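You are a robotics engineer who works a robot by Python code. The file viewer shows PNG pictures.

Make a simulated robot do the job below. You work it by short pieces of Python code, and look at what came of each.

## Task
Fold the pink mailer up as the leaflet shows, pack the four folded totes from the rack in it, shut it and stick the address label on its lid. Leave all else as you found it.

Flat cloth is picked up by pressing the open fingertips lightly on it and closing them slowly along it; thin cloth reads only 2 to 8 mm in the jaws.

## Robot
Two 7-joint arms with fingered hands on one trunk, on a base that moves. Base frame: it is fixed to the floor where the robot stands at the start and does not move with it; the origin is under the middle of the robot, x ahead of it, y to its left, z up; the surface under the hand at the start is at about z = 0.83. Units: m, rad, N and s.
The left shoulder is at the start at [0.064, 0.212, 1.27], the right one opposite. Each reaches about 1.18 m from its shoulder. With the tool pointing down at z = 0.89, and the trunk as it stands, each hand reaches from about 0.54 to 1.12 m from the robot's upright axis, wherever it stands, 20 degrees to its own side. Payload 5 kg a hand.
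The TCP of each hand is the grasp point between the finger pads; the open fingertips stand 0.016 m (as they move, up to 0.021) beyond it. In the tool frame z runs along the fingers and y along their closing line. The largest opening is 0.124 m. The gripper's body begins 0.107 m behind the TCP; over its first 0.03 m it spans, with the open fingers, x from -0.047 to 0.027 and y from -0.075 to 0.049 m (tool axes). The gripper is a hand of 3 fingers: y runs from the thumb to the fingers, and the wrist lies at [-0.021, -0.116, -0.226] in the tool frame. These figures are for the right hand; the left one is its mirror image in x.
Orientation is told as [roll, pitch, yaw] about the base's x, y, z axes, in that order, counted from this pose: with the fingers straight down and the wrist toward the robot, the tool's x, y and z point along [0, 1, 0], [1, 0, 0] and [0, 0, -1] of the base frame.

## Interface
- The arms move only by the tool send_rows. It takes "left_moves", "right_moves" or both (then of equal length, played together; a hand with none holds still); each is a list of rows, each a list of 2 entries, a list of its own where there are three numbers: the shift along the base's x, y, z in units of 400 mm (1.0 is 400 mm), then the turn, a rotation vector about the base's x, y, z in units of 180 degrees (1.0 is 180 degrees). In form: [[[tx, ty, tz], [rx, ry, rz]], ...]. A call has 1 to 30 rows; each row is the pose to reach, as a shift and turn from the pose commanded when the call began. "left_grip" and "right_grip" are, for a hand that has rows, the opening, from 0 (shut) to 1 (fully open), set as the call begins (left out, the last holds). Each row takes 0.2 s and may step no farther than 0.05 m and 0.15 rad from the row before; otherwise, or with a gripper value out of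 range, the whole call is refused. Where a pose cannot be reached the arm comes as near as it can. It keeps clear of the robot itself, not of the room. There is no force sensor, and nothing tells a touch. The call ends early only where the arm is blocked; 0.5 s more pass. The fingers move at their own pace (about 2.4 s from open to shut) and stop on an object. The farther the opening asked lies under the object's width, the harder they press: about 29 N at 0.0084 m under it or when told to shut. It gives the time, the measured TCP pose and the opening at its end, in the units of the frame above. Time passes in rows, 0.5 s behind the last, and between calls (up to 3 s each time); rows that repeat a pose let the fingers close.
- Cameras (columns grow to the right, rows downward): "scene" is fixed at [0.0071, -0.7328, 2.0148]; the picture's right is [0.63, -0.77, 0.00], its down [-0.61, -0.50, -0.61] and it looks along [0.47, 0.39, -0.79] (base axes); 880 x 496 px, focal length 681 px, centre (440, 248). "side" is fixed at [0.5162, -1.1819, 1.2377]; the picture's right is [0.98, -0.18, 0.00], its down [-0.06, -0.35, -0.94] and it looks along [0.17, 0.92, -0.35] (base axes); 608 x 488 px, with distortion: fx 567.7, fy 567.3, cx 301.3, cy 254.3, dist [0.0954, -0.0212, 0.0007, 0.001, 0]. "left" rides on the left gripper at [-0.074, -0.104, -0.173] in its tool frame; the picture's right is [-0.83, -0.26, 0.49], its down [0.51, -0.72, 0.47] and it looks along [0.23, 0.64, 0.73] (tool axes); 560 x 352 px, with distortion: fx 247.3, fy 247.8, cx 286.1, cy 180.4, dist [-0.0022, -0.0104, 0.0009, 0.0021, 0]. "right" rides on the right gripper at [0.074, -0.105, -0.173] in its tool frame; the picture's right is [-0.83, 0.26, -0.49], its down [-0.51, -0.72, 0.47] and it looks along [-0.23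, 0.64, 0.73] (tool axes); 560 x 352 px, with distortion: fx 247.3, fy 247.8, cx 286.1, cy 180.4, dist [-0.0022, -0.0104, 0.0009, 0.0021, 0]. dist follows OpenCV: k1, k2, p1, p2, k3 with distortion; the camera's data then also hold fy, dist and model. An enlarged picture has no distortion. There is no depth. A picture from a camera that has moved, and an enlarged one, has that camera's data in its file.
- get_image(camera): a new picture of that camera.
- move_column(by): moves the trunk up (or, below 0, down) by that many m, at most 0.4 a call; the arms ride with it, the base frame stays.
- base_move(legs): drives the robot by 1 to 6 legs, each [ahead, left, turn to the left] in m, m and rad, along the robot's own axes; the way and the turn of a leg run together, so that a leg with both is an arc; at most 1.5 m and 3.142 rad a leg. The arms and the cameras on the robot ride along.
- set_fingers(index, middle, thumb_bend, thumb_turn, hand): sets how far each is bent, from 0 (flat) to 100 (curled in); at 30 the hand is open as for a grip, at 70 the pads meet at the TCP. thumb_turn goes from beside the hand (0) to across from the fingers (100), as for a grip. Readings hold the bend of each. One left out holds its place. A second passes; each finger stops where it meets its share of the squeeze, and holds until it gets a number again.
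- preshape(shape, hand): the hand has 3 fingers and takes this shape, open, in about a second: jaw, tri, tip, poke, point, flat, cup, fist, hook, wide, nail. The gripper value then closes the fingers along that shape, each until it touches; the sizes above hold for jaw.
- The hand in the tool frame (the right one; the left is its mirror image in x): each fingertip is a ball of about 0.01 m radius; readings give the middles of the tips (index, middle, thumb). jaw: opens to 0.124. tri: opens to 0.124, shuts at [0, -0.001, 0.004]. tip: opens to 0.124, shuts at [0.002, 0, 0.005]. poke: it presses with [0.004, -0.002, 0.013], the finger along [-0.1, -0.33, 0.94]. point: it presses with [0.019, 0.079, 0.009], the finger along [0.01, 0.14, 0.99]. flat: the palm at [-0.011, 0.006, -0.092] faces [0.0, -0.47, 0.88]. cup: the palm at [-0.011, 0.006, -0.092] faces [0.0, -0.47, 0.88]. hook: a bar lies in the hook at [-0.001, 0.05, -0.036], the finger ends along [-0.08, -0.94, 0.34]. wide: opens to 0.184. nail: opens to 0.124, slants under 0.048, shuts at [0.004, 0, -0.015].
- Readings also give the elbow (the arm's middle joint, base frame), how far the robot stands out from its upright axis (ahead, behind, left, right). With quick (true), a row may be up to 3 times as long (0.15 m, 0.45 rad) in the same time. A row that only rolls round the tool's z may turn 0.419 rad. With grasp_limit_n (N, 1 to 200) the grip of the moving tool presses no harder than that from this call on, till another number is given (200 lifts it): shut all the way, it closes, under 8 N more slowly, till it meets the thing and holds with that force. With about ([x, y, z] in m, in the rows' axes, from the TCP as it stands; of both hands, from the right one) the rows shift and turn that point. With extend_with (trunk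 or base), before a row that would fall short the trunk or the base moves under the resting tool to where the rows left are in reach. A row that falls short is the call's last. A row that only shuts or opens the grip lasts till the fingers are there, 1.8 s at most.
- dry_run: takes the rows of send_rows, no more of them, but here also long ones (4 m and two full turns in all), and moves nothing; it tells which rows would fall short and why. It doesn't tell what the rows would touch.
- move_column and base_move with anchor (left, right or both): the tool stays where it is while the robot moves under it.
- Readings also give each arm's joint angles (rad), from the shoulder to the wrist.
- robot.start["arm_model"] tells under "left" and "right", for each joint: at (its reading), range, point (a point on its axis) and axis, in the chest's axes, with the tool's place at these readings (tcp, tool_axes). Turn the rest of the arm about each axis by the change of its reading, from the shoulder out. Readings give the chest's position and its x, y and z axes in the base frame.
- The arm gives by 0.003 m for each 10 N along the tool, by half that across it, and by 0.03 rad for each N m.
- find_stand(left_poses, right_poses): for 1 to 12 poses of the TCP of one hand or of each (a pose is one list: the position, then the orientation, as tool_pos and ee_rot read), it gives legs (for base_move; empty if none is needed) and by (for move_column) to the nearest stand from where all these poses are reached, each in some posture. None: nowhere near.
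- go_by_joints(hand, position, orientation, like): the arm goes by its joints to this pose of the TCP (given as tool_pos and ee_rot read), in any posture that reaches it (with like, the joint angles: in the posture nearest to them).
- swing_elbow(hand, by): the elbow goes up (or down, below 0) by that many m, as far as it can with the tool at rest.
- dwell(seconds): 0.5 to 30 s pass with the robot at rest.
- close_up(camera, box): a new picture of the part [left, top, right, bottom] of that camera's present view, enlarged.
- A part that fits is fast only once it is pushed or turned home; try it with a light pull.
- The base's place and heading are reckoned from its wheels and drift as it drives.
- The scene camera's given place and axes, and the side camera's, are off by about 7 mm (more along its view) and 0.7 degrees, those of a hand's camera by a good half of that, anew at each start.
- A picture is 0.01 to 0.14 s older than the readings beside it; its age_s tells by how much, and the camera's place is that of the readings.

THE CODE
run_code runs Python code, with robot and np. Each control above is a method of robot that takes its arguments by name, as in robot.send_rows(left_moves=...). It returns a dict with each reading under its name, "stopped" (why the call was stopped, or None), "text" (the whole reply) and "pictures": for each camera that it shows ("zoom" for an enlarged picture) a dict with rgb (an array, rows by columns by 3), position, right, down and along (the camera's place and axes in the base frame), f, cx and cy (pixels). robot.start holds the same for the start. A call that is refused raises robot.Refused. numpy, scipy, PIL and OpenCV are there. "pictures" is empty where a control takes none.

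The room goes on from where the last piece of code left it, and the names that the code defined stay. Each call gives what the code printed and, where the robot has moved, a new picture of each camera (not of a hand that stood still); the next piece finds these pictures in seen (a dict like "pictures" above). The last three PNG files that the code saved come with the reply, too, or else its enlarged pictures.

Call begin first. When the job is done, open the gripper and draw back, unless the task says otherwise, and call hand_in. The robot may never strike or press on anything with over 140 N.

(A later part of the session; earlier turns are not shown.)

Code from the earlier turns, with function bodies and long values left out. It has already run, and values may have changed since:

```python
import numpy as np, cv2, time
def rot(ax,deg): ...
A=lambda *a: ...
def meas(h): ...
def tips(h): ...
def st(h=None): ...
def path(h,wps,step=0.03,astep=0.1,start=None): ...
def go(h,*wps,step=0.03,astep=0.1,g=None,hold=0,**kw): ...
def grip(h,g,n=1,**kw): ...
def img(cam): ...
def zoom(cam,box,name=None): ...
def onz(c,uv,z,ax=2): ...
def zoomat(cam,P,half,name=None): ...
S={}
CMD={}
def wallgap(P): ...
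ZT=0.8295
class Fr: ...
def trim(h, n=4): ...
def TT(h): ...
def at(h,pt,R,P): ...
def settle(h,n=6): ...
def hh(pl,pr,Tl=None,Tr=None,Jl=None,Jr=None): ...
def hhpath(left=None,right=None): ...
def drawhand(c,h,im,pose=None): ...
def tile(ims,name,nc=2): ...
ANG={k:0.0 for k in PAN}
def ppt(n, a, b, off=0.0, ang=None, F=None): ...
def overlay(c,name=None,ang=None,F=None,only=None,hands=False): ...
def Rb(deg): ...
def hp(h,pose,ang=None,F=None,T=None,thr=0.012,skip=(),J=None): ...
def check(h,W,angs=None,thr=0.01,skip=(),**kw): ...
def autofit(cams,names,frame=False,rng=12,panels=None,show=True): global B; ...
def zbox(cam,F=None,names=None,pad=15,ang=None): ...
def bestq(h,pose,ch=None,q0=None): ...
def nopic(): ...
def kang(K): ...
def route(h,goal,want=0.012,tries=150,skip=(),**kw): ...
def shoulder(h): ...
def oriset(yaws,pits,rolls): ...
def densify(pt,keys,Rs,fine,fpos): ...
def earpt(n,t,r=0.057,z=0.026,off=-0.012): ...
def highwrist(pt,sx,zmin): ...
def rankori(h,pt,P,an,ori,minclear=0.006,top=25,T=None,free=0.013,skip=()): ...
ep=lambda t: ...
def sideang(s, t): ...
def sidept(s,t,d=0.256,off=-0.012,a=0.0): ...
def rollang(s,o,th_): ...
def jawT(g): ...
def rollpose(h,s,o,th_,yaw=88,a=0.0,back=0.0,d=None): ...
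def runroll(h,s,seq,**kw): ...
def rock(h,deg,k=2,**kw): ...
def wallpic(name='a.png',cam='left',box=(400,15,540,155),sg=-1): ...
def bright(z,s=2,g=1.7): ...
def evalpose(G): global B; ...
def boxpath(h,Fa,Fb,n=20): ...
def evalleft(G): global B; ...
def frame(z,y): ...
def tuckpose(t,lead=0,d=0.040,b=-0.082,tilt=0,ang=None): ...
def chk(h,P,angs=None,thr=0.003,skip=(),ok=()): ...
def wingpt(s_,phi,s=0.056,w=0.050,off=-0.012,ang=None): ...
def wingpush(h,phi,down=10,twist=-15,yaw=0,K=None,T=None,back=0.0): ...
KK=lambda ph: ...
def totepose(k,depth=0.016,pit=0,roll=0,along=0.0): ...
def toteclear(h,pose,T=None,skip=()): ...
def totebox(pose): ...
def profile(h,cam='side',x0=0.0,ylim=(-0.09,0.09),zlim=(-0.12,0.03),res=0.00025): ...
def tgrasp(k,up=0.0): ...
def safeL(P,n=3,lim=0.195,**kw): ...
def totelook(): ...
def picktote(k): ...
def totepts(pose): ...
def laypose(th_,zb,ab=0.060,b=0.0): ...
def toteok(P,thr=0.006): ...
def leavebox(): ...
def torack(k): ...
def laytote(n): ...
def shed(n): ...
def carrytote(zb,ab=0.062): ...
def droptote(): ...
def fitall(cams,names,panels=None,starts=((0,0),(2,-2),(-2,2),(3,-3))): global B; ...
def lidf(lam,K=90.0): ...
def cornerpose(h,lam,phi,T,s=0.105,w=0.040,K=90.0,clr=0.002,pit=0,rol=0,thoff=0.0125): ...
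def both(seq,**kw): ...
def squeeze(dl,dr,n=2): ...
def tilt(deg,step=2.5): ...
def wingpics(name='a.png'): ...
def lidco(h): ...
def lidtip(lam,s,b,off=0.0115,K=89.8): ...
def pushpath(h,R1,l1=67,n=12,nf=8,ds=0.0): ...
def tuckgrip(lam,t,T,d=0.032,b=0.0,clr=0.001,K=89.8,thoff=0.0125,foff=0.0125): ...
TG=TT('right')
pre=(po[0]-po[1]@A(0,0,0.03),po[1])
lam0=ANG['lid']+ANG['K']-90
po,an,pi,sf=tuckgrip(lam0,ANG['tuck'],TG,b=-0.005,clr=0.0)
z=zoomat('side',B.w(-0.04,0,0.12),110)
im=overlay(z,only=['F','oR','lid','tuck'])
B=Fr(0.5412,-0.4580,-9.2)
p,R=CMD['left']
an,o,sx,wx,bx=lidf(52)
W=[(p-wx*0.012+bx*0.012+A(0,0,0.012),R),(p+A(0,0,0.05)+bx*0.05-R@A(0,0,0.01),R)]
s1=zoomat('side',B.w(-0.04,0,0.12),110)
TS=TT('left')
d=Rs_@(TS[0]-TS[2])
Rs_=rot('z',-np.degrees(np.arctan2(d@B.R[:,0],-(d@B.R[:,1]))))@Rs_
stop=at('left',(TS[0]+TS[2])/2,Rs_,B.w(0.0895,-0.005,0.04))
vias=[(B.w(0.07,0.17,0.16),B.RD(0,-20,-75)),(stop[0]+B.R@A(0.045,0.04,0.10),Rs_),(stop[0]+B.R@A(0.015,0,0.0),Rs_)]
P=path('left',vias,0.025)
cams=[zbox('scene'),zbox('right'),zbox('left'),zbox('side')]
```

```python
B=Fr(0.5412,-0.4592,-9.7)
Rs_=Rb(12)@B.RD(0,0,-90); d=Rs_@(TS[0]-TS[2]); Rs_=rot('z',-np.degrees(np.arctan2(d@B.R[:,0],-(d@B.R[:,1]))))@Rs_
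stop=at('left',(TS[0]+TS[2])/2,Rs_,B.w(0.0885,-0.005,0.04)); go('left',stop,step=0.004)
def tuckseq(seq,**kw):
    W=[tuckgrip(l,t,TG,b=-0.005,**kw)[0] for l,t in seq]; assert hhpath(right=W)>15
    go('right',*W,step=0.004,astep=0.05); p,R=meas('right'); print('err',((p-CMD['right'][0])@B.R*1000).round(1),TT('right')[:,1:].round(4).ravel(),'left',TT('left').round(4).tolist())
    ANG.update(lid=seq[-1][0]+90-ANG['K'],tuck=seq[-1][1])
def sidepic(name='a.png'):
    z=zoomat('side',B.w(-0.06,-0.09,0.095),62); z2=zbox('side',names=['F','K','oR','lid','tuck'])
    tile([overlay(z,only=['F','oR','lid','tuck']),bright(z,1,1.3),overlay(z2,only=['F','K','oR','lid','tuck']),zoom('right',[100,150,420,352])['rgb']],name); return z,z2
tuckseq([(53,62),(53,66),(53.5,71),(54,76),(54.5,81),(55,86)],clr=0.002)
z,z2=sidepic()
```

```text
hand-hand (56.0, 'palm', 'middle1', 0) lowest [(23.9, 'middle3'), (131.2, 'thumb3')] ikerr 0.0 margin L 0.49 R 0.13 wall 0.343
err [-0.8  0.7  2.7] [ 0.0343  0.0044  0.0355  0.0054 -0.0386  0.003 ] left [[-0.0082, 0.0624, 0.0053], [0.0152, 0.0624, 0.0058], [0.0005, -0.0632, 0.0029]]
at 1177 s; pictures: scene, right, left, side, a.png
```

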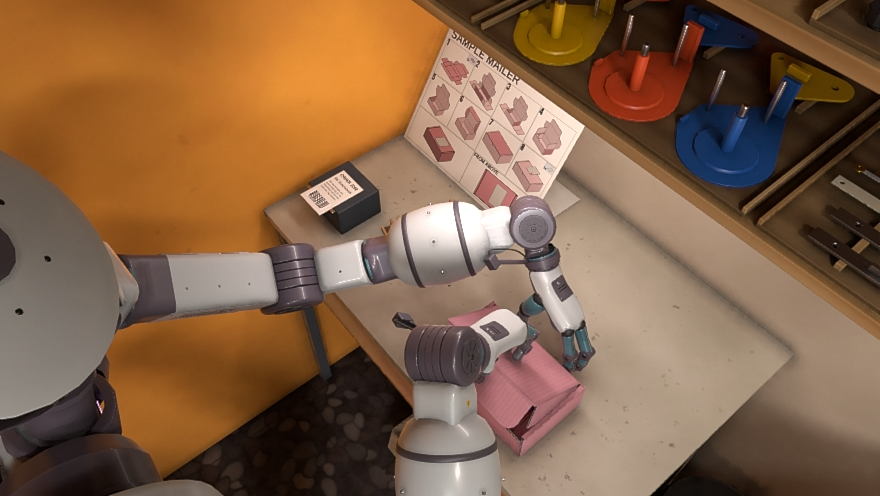

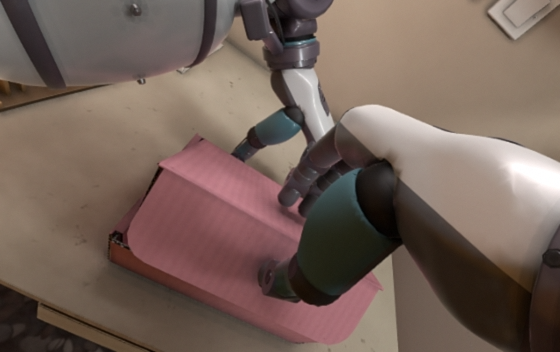

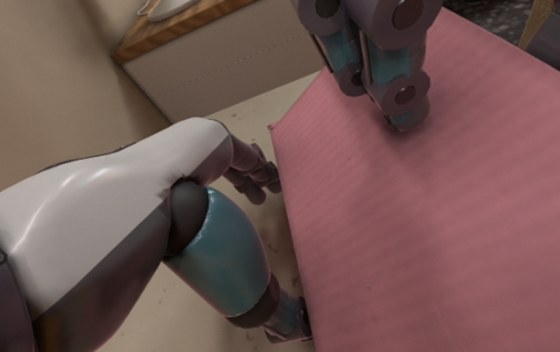

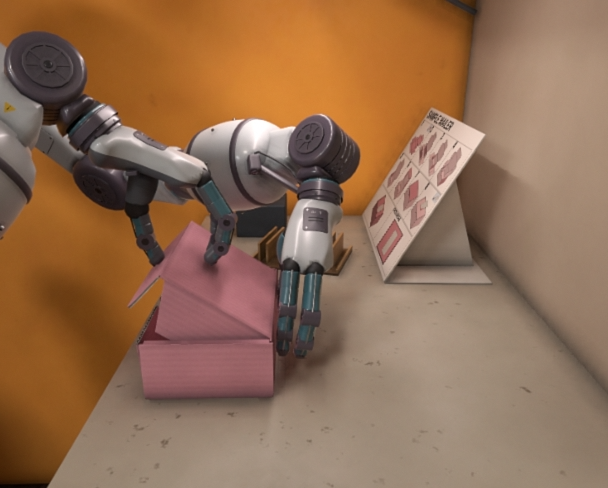

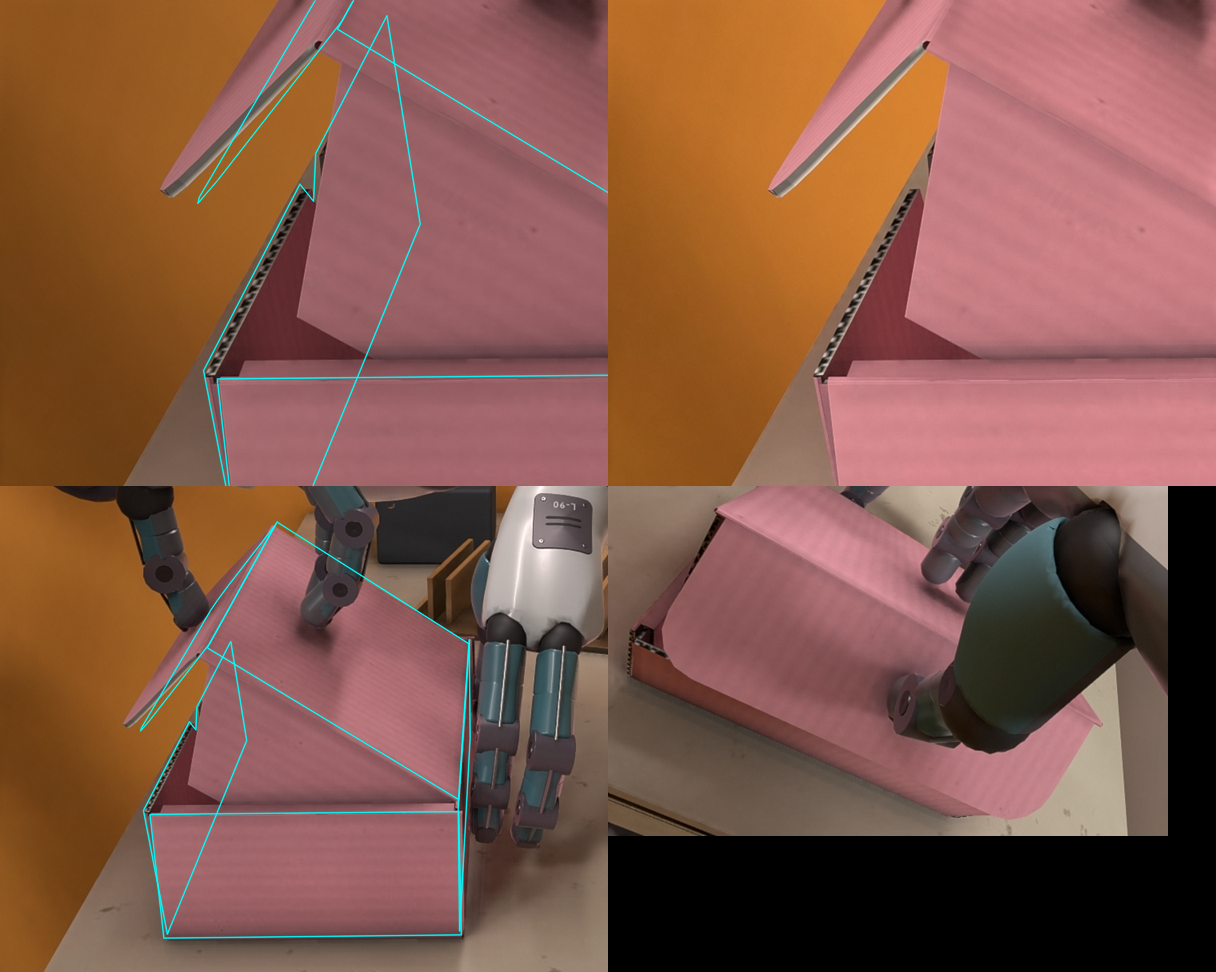

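```python
import inspect
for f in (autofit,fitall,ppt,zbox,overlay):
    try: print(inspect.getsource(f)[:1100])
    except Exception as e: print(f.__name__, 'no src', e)
z,z2=sidepic()
```

```text
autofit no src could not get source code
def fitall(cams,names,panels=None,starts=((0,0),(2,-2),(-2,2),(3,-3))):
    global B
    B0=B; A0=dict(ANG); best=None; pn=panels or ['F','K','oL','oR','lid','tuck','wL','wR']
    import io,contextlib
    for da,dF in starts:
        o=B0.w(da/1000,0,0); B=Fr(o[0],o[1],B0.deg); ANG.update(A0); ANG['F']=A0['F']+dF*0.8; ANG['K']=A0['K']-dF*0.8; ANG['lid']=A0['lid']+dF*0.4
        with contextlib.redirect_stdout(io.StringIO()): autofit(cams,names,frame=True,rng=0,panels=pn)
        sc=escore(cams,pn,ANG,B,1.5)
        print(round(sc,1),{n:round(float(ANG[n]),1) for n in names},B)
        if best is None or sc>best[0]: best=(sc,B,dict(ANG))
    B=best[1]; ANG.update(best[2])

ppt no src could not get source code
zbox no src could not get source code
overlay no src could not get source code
at 1177 s; pictures: a.png
```

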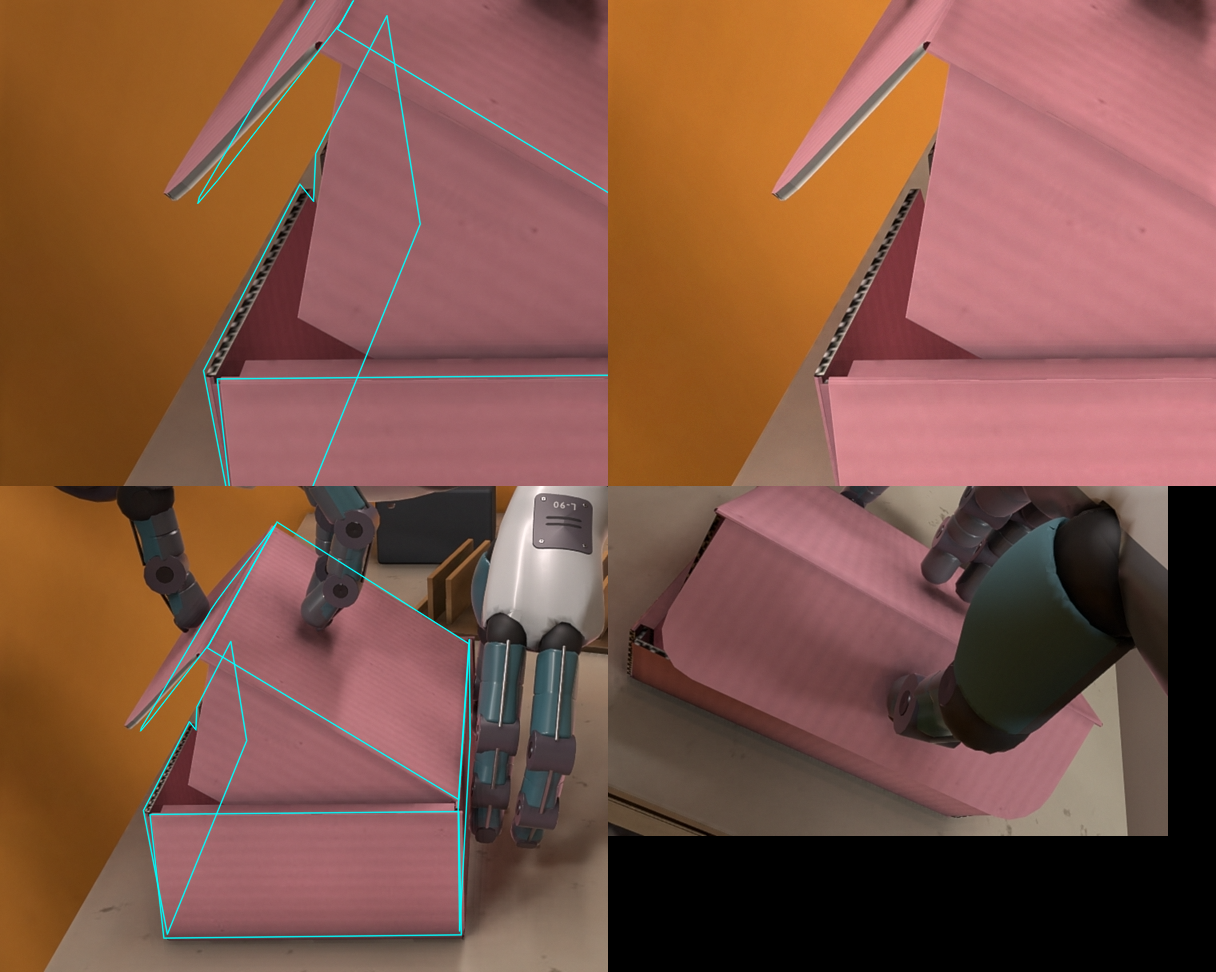

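```python
tuckseq([(54.5,90),(54,94),(54,97)],clr=0.002)
z,z2=sidepic()
A0=dict(ANG)
autofit([z,z2],['lid','tuck'],frame=False,rng=14,panels=['lid','tuck'])
print(ANG['lid'],ANG['tuck'], B.l(ppt('tuck',0.296+0.067,0,0,ANG)))
tile([overlay(z,only=['F','oR','lid','tuck']),bright(z,1,1.3),overlay(z2,only=['F','K','oR','lid','tuck']),zoom('right',[100,150,420,352])['rgb']],'a.png')
```

```text
hand-hand (57.7, 'palm', 'middle2', 2) lowest [(23.9, 'middle3'), (128.5, 'thumb3')] ikerr 0.0 margin L 0.49 R 0.29 wall 0.343
err [-1.7  0.1  1.2] [ 0.0343  0.0044  0.0355  0.0054 -0.038   0.004 ] left [[-0.0095, 0.0624, 0.0052], [0.0152, 0.0624, 0.0058], [0.0009, -0.0633, 0.0034]]
{'lid': 56.5, 'tuck': 89.0} Fr(0.5412,-0.4592,-9.70) uv [ 0.6248 -0.3366]
56.5 89.0 [-0.0837  0.      0.1018]
at 1178 s; pictures: scene, right, side, a.png
```

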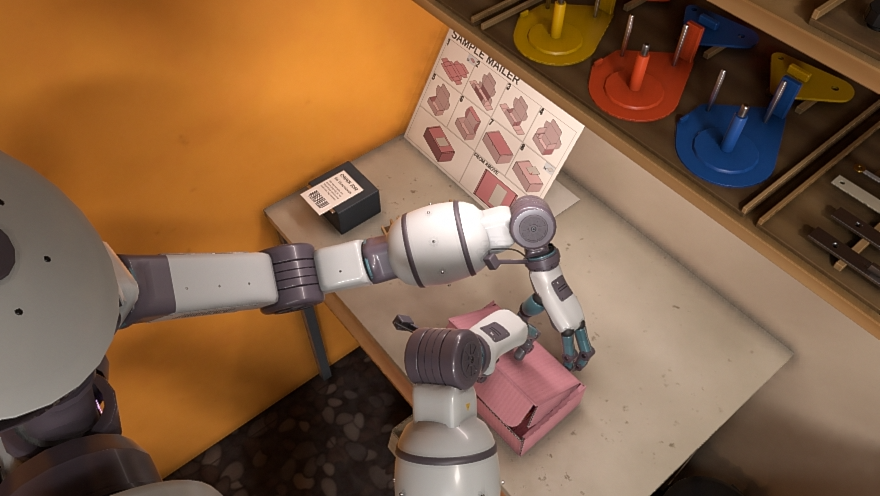

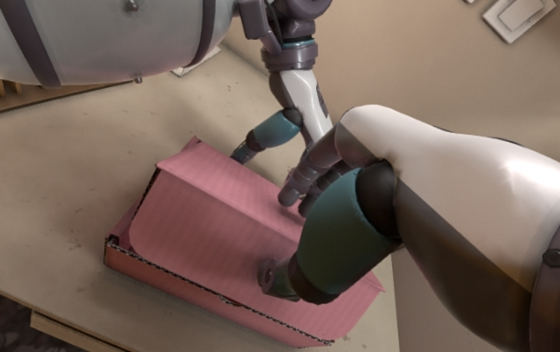

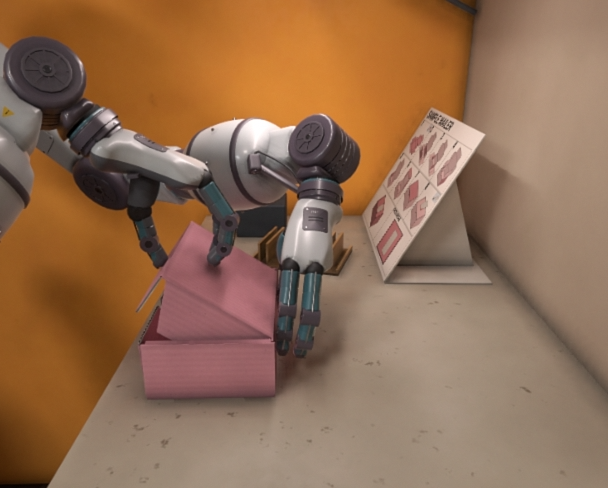

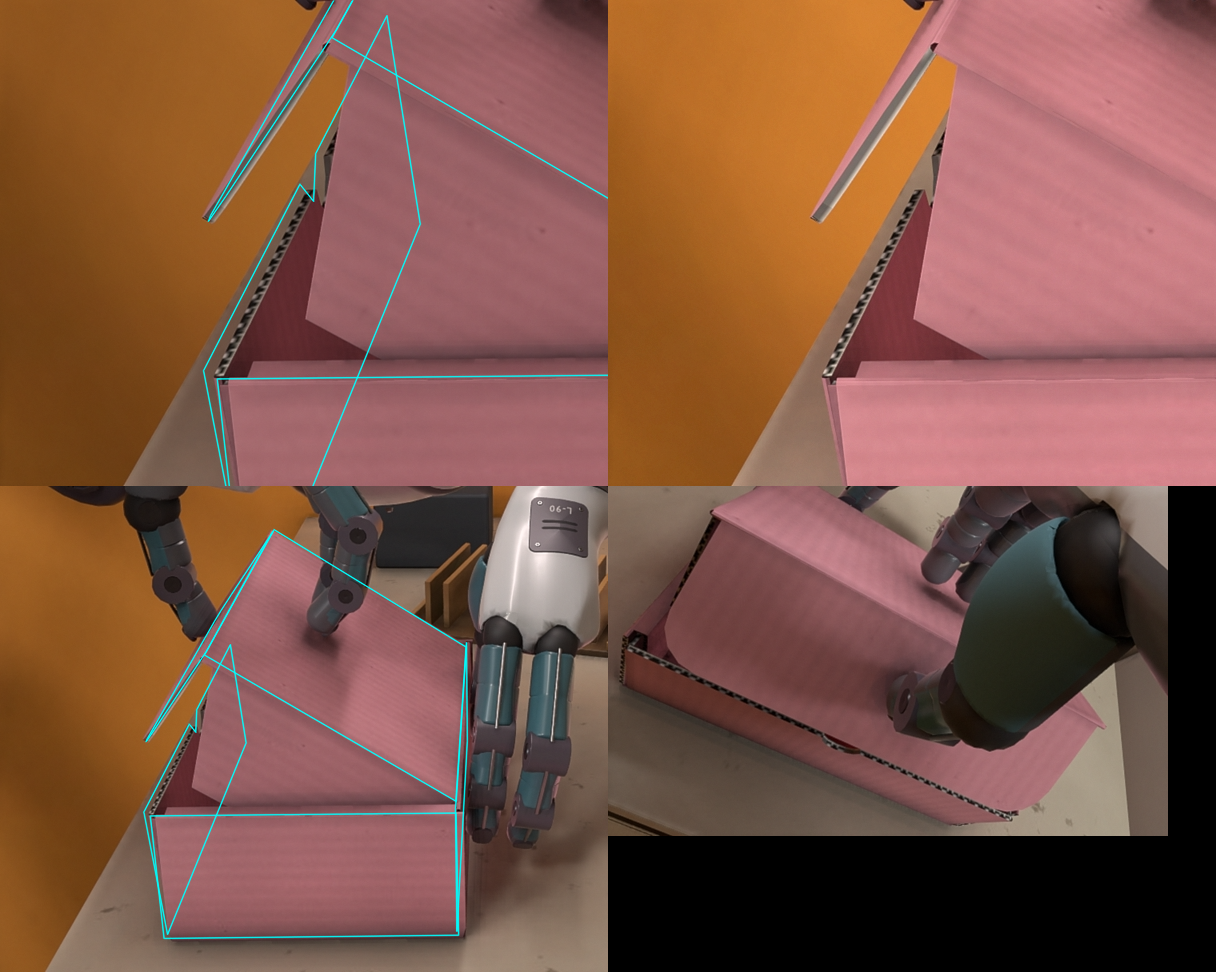

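```python
tuckseq([(54,101),(54,105),(54,108)],clr=0.002)
z,z2=sidepic()
ANG.update(lid=57,tuck=100)
autofit([z,z2],['F'],frame=True,rng=0,panels=['F','oR','K'])
autofit([z,z2],['lid','tuck'],frame=False,rng=8,panels=['lid','tuck'])
print(ANG['lid'],ANG['tuck'], B.l(ppt('tuck',0.296+0.067,0,0,ANG)))
tile([overlay(z,only=['F','oR','lid','tuck']),bright(z,1,1.3),overlay(z2,only=['F','K','oR','lid','tuck']),zoom('right',[100,150,420,352])['rgb']],'a.png')
```

```text
hand-hand (53.1, 'palm', 'middle2', 2) lowest [(23.9, 'middle3'), (122.9, 'thumb3')] ikerr 0.0 margin L 0.49 R 0.29 wall 0.343
err [-2.5  1.4  2.9] [ 0.0343  0.0044  0.0355  0.0054 -0.0378  0.0036] left [[-0.0084, 0.062, 0.0049], [0.0152, 0.0624, 0.0058], [0.0009, -0.0633, 0.0034]]
{'F': 87.0} Fr(0.5412,-0.4567,-7.70) uv [ 0.6243 -0.3342]
{'lid': 57.6, 'tuck': 95.4} Fr(0.5412,-0.4567,-7.70) uv [ 0.6243 -0.3342]
57.6 95.4 [-0.0777 -0.      0.0949]
at 1179 s; pictures: scene, right, side, a.png
```

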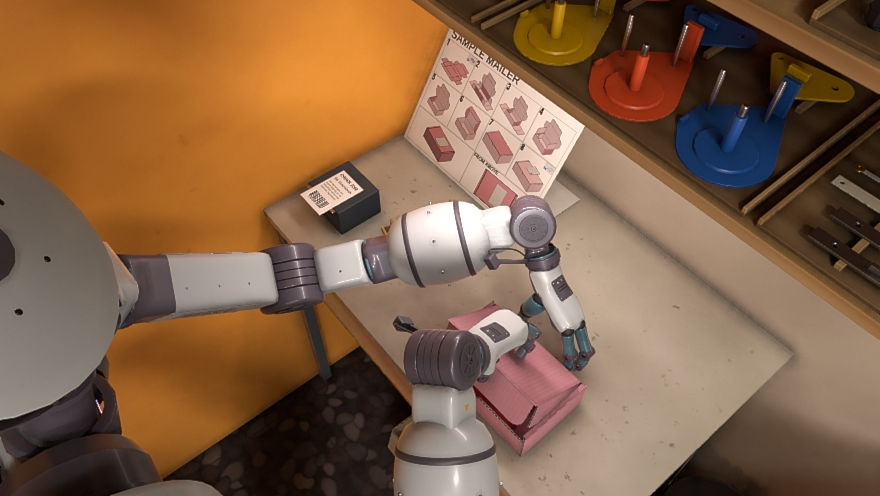

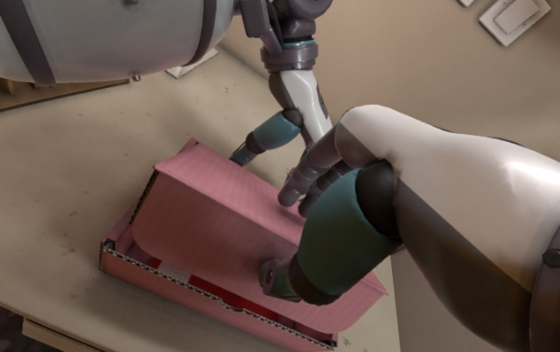

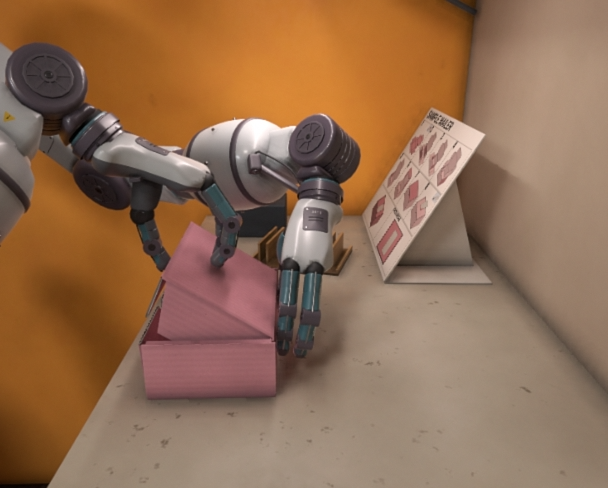

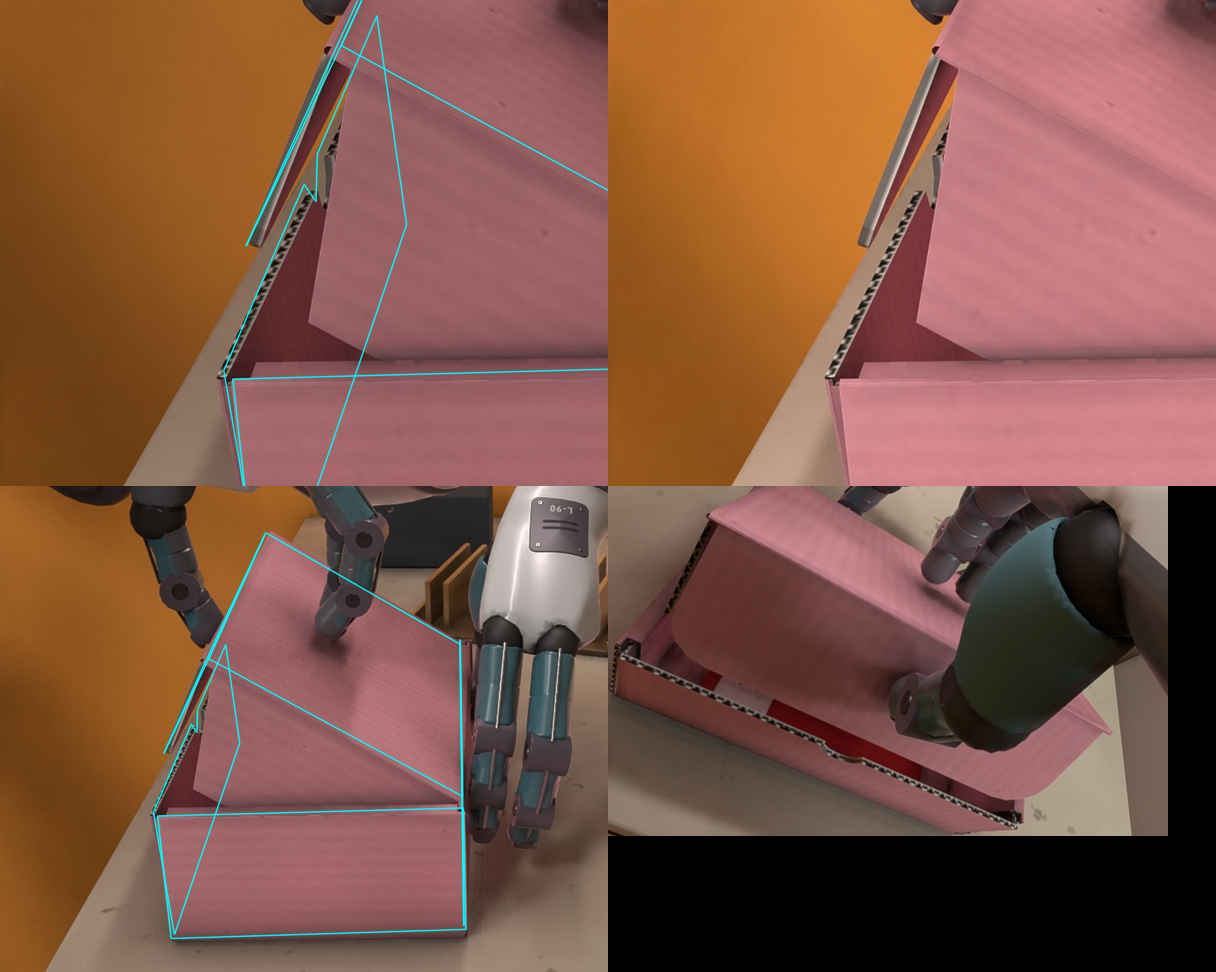

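```python
B0=Fr(0.5412,-0.4592,-9.70)
o=B0.w(0.0025,0,0); B=Fr(o[0],o[1],-9.7); ANG.update(F=86.5,K=89.5,lid=57,tuck=98)
zs=zbox('scene',names=['F','K','oR','oL','lid','tuck']); zr=img('right')
autofit([z,z2,zs,zr],['F'],frame=True,rng=0,panels=['F','oR','K'])
autofit([z,z2,zs,zr],['lid','tuck'],frame=False,rng=5,panels=['lid','tuck'])
print(B0.l(B.w(0,0,0)),ANG['lid'],ANG['tuck'], B.l(ppt('tuck',0.296+0.067,0,0,ANG)))
print([B.l(ppt('F',a,0,0,ANG)).round(4) for a in (-0.076,-0.149)])
tile([overlay(z,only=['F','oR','lid','tuck']),overlay(zs,only=['F','K','oR','lid','tuck']),overlay(z2,only=['F','K','oR','lid','tuck']),overlay(zr,only=['F','oL','lid','tuck'])],'a.png')
```

```text
{'F': 86.5} Fr(0.5437,-0.4616,-8.70) uv [ 0.6278 -0.3385]
{'lid': 56.6, 'tuck': 93.6} Fr(0.5437,-0.4616,-8.70) uv [ 0.6278 -0.3385]
[ 0.0028 -0.002   0.    ] 56.6 93.6 [-0.0792 -0.      0.0986]
[array([-0.076 , -0.    ,  0.0015]), array([-0.0805,  0.    ,  0.0744])]
at 1179 s; pictures: a.png
```

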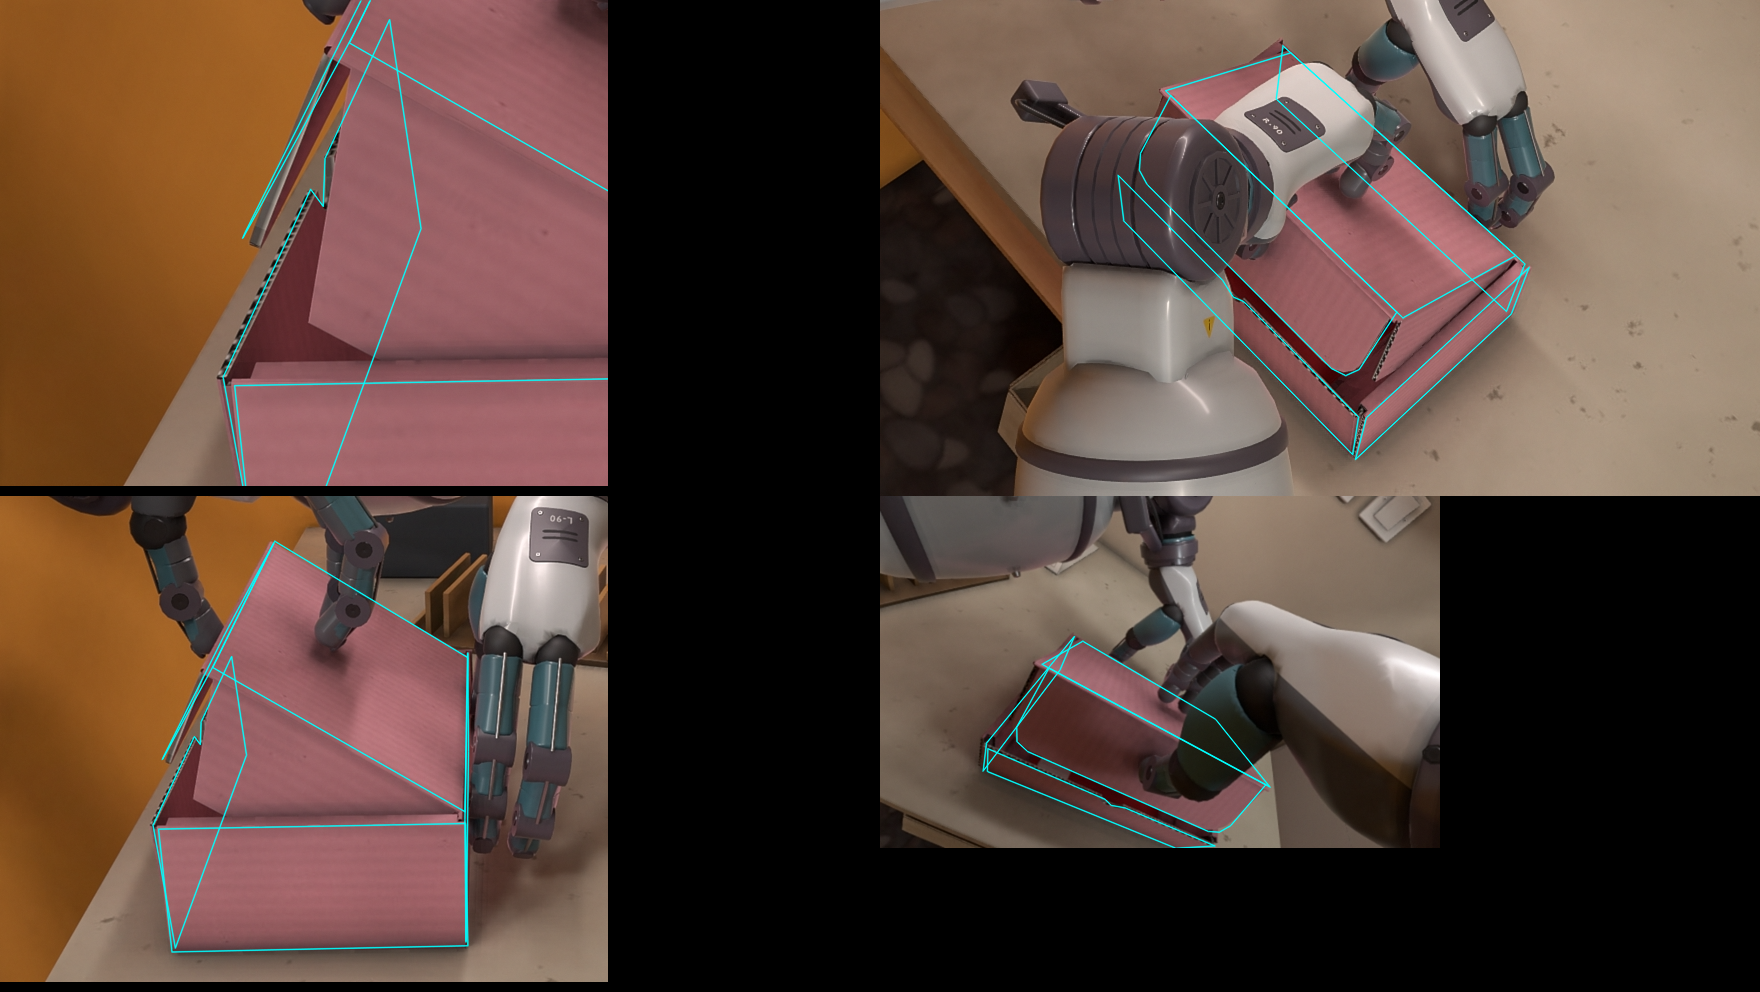

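```python
Bfit=B; B=B0
tuckseq([(55,111),(56.5,113),(58,114)],clr=0.002)
B=Bfit
z,z2=sidepic()
def raylocal(c,uv,b):
    p1=B.l(onz(c,uv,ZT+0.0)) ; p0=B.l(c['position']) if isinstance(c,dict) and 'position' in c else None
    d=p1-p0; s=(b-p0[1])/d[1]; return (p0+s*d).round(4)
print(type(z), z.keys() if isinstance(z,dict) else None)
tile([bright(z,1,1.3),z2['rgb'],zoom('right',[60,150,380,352])['rgb'],zbox('scene',names=['F','K','oR','oL','lid','tuck'])['rgb']],'a.png')
```

```text
hand-hand (53.0, 'palm', 'middle2', 0) lowest [(23.9, 'middle3'), (111.4, 'thumb3')] ikerr 0.0 margin L 0.49 R 0.28 wall 0.343
err [-2.2 -1.5  2.6] [ 0.0343  0.0044  0.0355  0.0054 -0.0373  0.0036] left [[-0.0084, 0.062, 0.0049], [0.0152, 0.0624, 0.0058], [-0.0004, -0.0632, 0.0037]]
<class 'dict'> dict_keys(['position', 'right', 'down', 'along', 'f', 'cx', 'cy', 'age_s', 'rgb', 'cam'])
at 1180 s; pictures: scene, right, side, a.png
```

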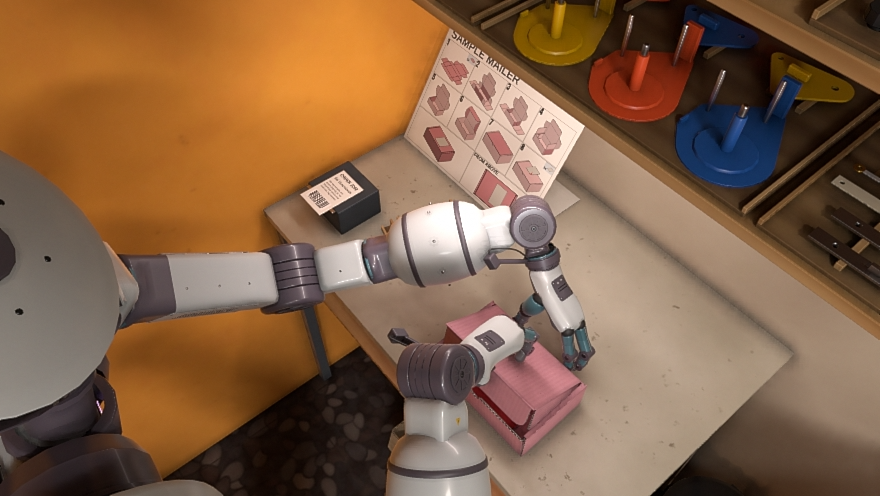

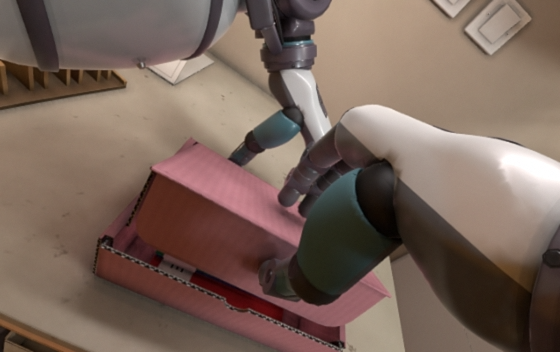

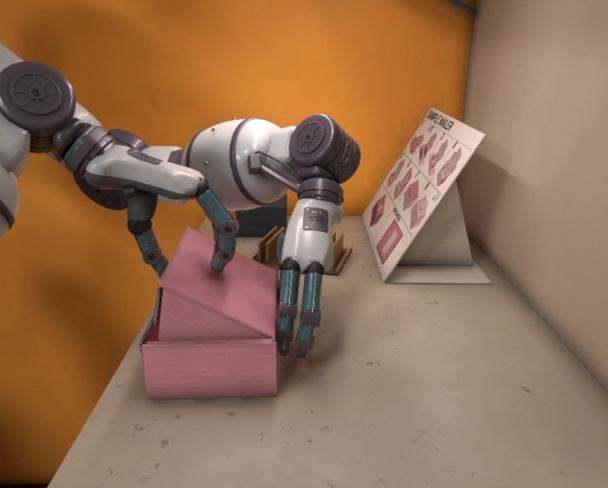

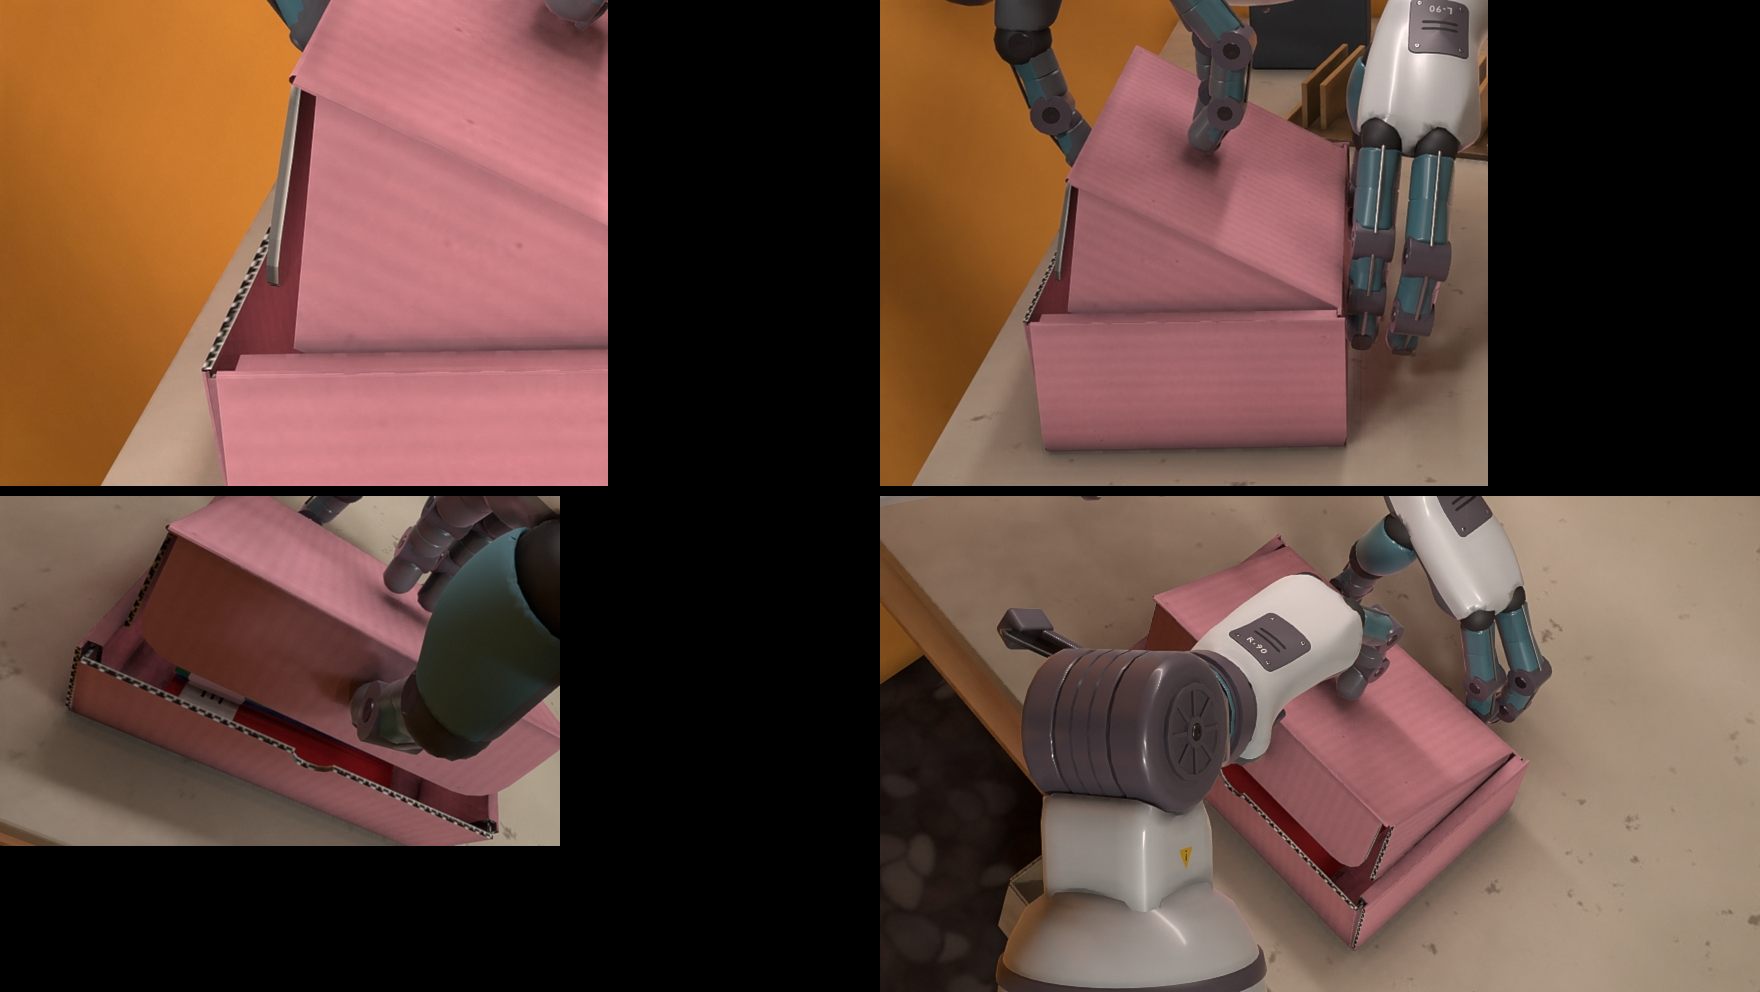

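```python
B=B0
tuckseq([(60,112.5),(62,110.5),(64,108.5),(66,107),(67.5,106)],clr=0.002)
print([B0.l(t).round(4) for t in tips('right')])
B=Bfit
z,z2=sidepic()
tile([bright(z,1,1.3),z2['rgb'],zoom('right',[60,150,380,352])['rgb'],zbox('scene',names=['F','K','oR','oL','lid','tuck'])['rgb']],'a.png')
```

```text
hand-hand (59.6, 'palm', 'middle2', 0) lowest [(23.9, 'middle3'), (89.3, 'thumb3')] ikerr 0.0 margin L 0.49 R 0.23 wall 0.343
err [-0.1  1.5 -0.2] [ 0.0343  0.0044  0.0355  0.0054 -0.0367  0.0039] left [[-0.0074, 0.0599, 0.0059], [0.015, 0.061, 0.0056], [0.002, -0.0589, 0.0055]]
[array([-0.0093,  0.0042,  0.1249]), array([-0.0079, -0.0196,  0.1244]), array([-0.0757, -0.0033,  0.0995])]
at 1183 s; pictures: scene, right, side, a.png
```

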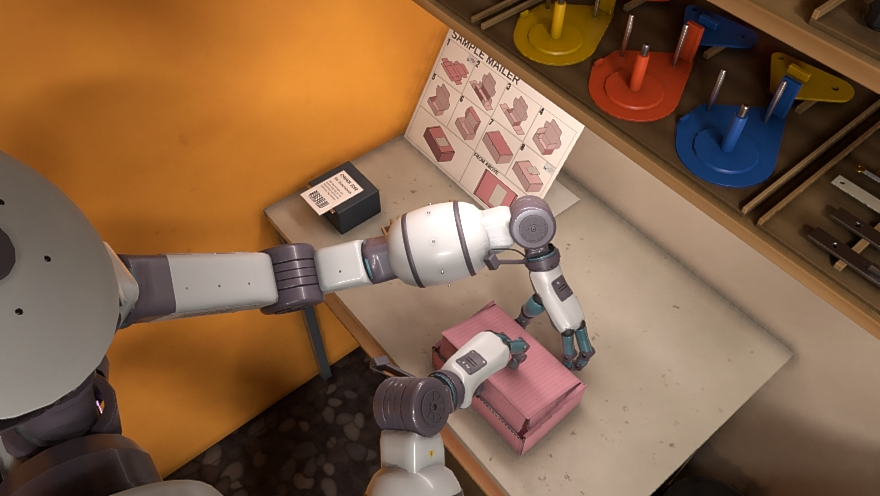

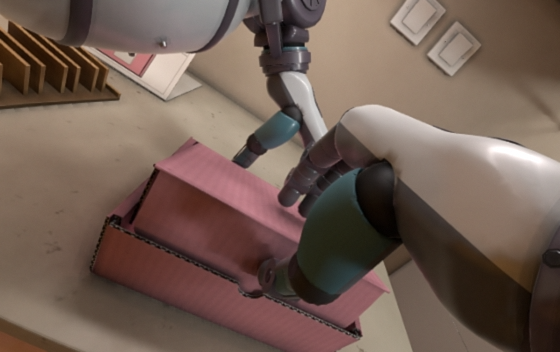

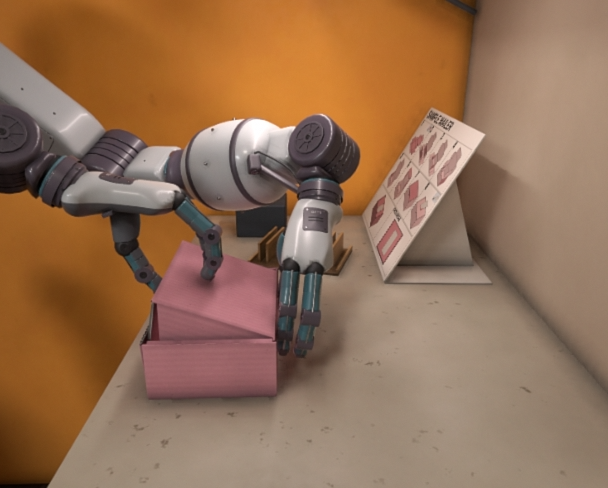

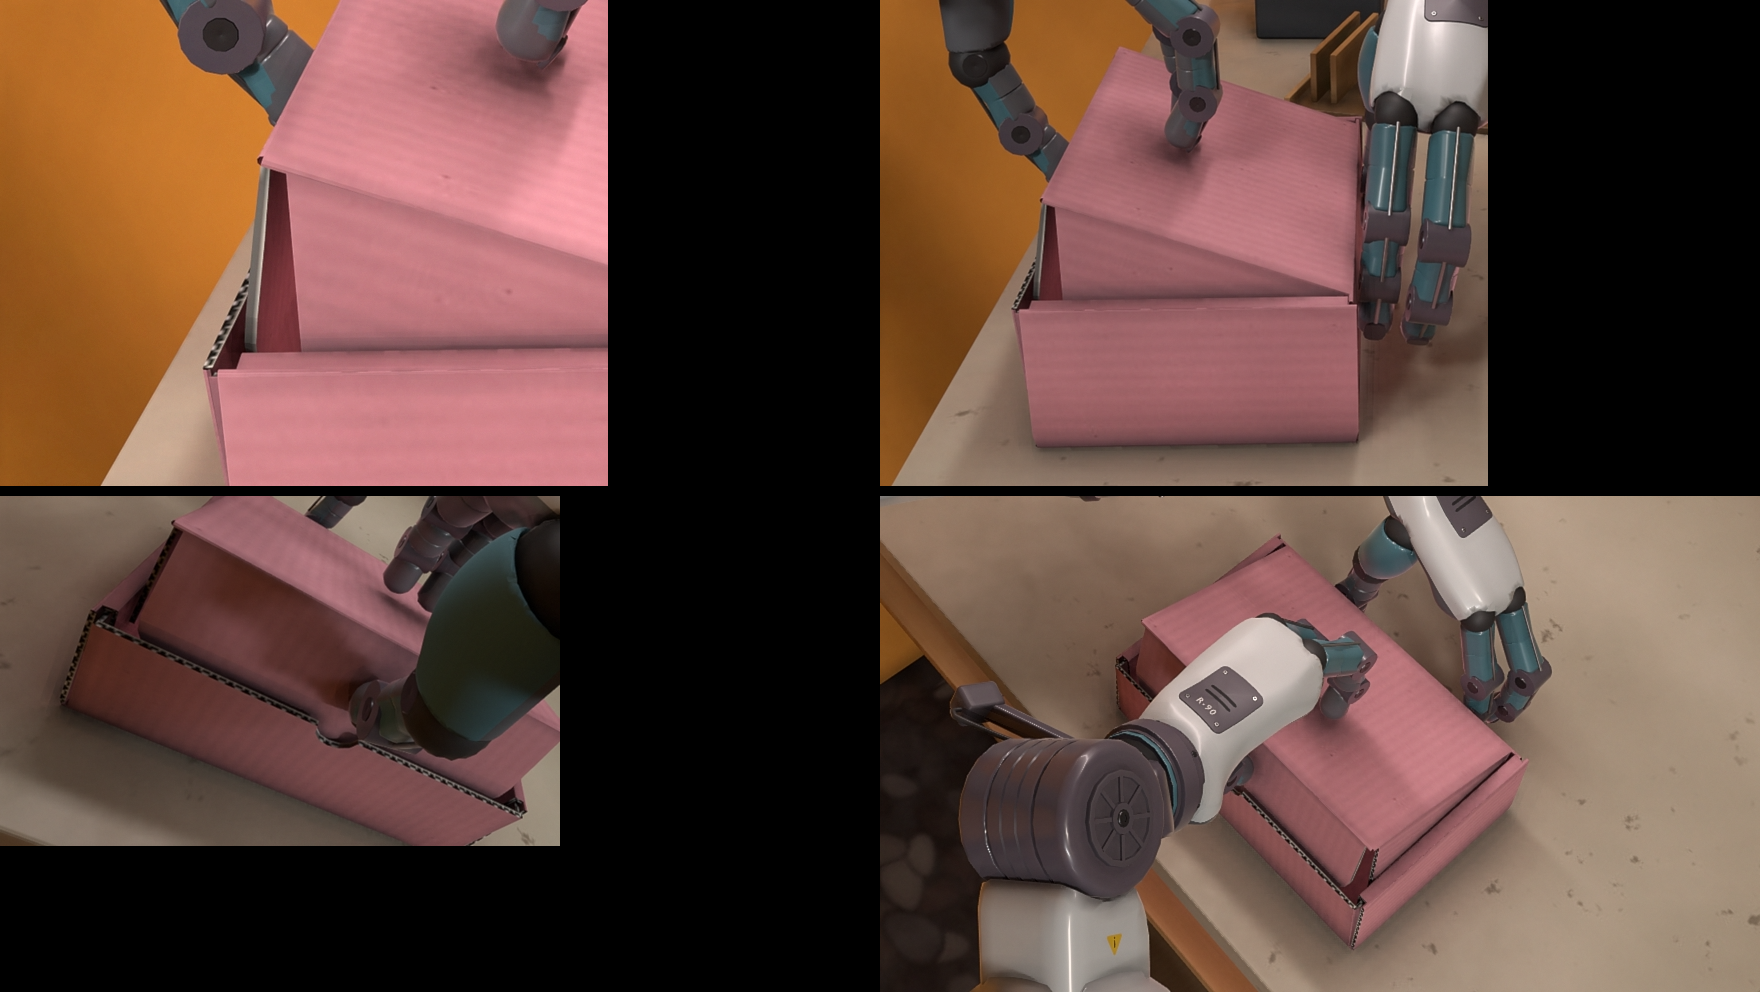

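```python
B=B0
P1,an,pi1,s1=tuckgrip(70.5,103,TG,b=-0.005,clr=0.002); print(pi1,s1, ((meas('left')[0]-CMD['left'][0])@B.R*1000).round(1))
def fpose(lam,s,pi,off=0.0135,b=-0.005):
    R=B.RD(0,pi,0); Pf=lidtip(lam,s,b,off); m=(TG[0]+TG[1])/2
    return (Pf-R@m,R)
W=[P1]+[fpose(l,s,p) for l,s,p in((71.5,s1+0.008,pi1+3),(72.5,s1+0.018,pi1+6),(73.5,s1+0.030,pi1+8),(75,s1+0.036,pi1+10))]
for p,R in W: print([B.l(p+R@t).round(4).tolist() for t in TG])
print(hhpath(right=W))
```

```text
-24.0 0.09893561582615823 [ 0.8 -0.4 -0.1]
[[-0.0122, 0.0026, 0.1211], [-0.0114, -0.0208, 0.121], [-0.0784, -0.005, 0.0932]]
[[-0.0213, 0.0067, 0.1213], [-0.0205, -0.0167, 0.1212], [-0.0888, -0.0009, 0.0969]]
[[-0.0316, 0.0067, 0.1226], [-0.0308, -0.0167, 0.1225], [-0.1003, -0.0009, 0.1018]]
[[-0.0439, 0.0067, 0.1242], [-0.0431, -0.0167, 0.124], [-0.1133, -0.0009, 0.1057]]
[[-0.051, 0.0067, 0.1226], [-0.0502, -0.0167, 0.1224], [-0.121, -0.0009, 0.1066]]
hand-hand (79.0, 'palm', 'middle2', 0) lowest [(24.2, 'middle3'), (82.1, 'thumb3')] ikerr 0.0 margin L 0.49 R 0.16 wall 0.343
79.0
at 1183 s; pictures: none, as the robot has not moved
```

```python
W=[P1]+[fpose(l,s,p,b=-0.009) for l,s,p in((71.5,s1+0.008,pi1+3),(72.5,s1+0.018,pi1+6),(73.5,s1+0.028,pi1+8),(75,s1+0.031,pi1+10))]
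go('right',*W,step=0.004,astep=0.04)
p,R=meas('right'); print('err',((p-CMD['right'][0])@B.R*1000).round(1),TT('right').round(4).tolist(),'left',TT('left').round(4).tolist())
z,z2=sidepic()
tile([bright(z,1,1.3),z2['rgb'],zoom('right',[60,150,380,352])['rgb'],zbox('scene',names=['F','K','oR','oL','lid','tuck'])['rgb']],'a.png')
```

```text
err [ 0.1 -0.5  1.6] [[0.0088, 0.0363, 0.005], [-0.0148, 0.0348, 0.0044], [0.0002, -0.0367, 0.0039]] left [[-0.0091, 0.0621, 0.0049], [0.0149, 0.062, 0.0047], [0.0011, -0.0637, 0.0026]]
at 1186 s; pictures: scene, right, left, side, a.png
```

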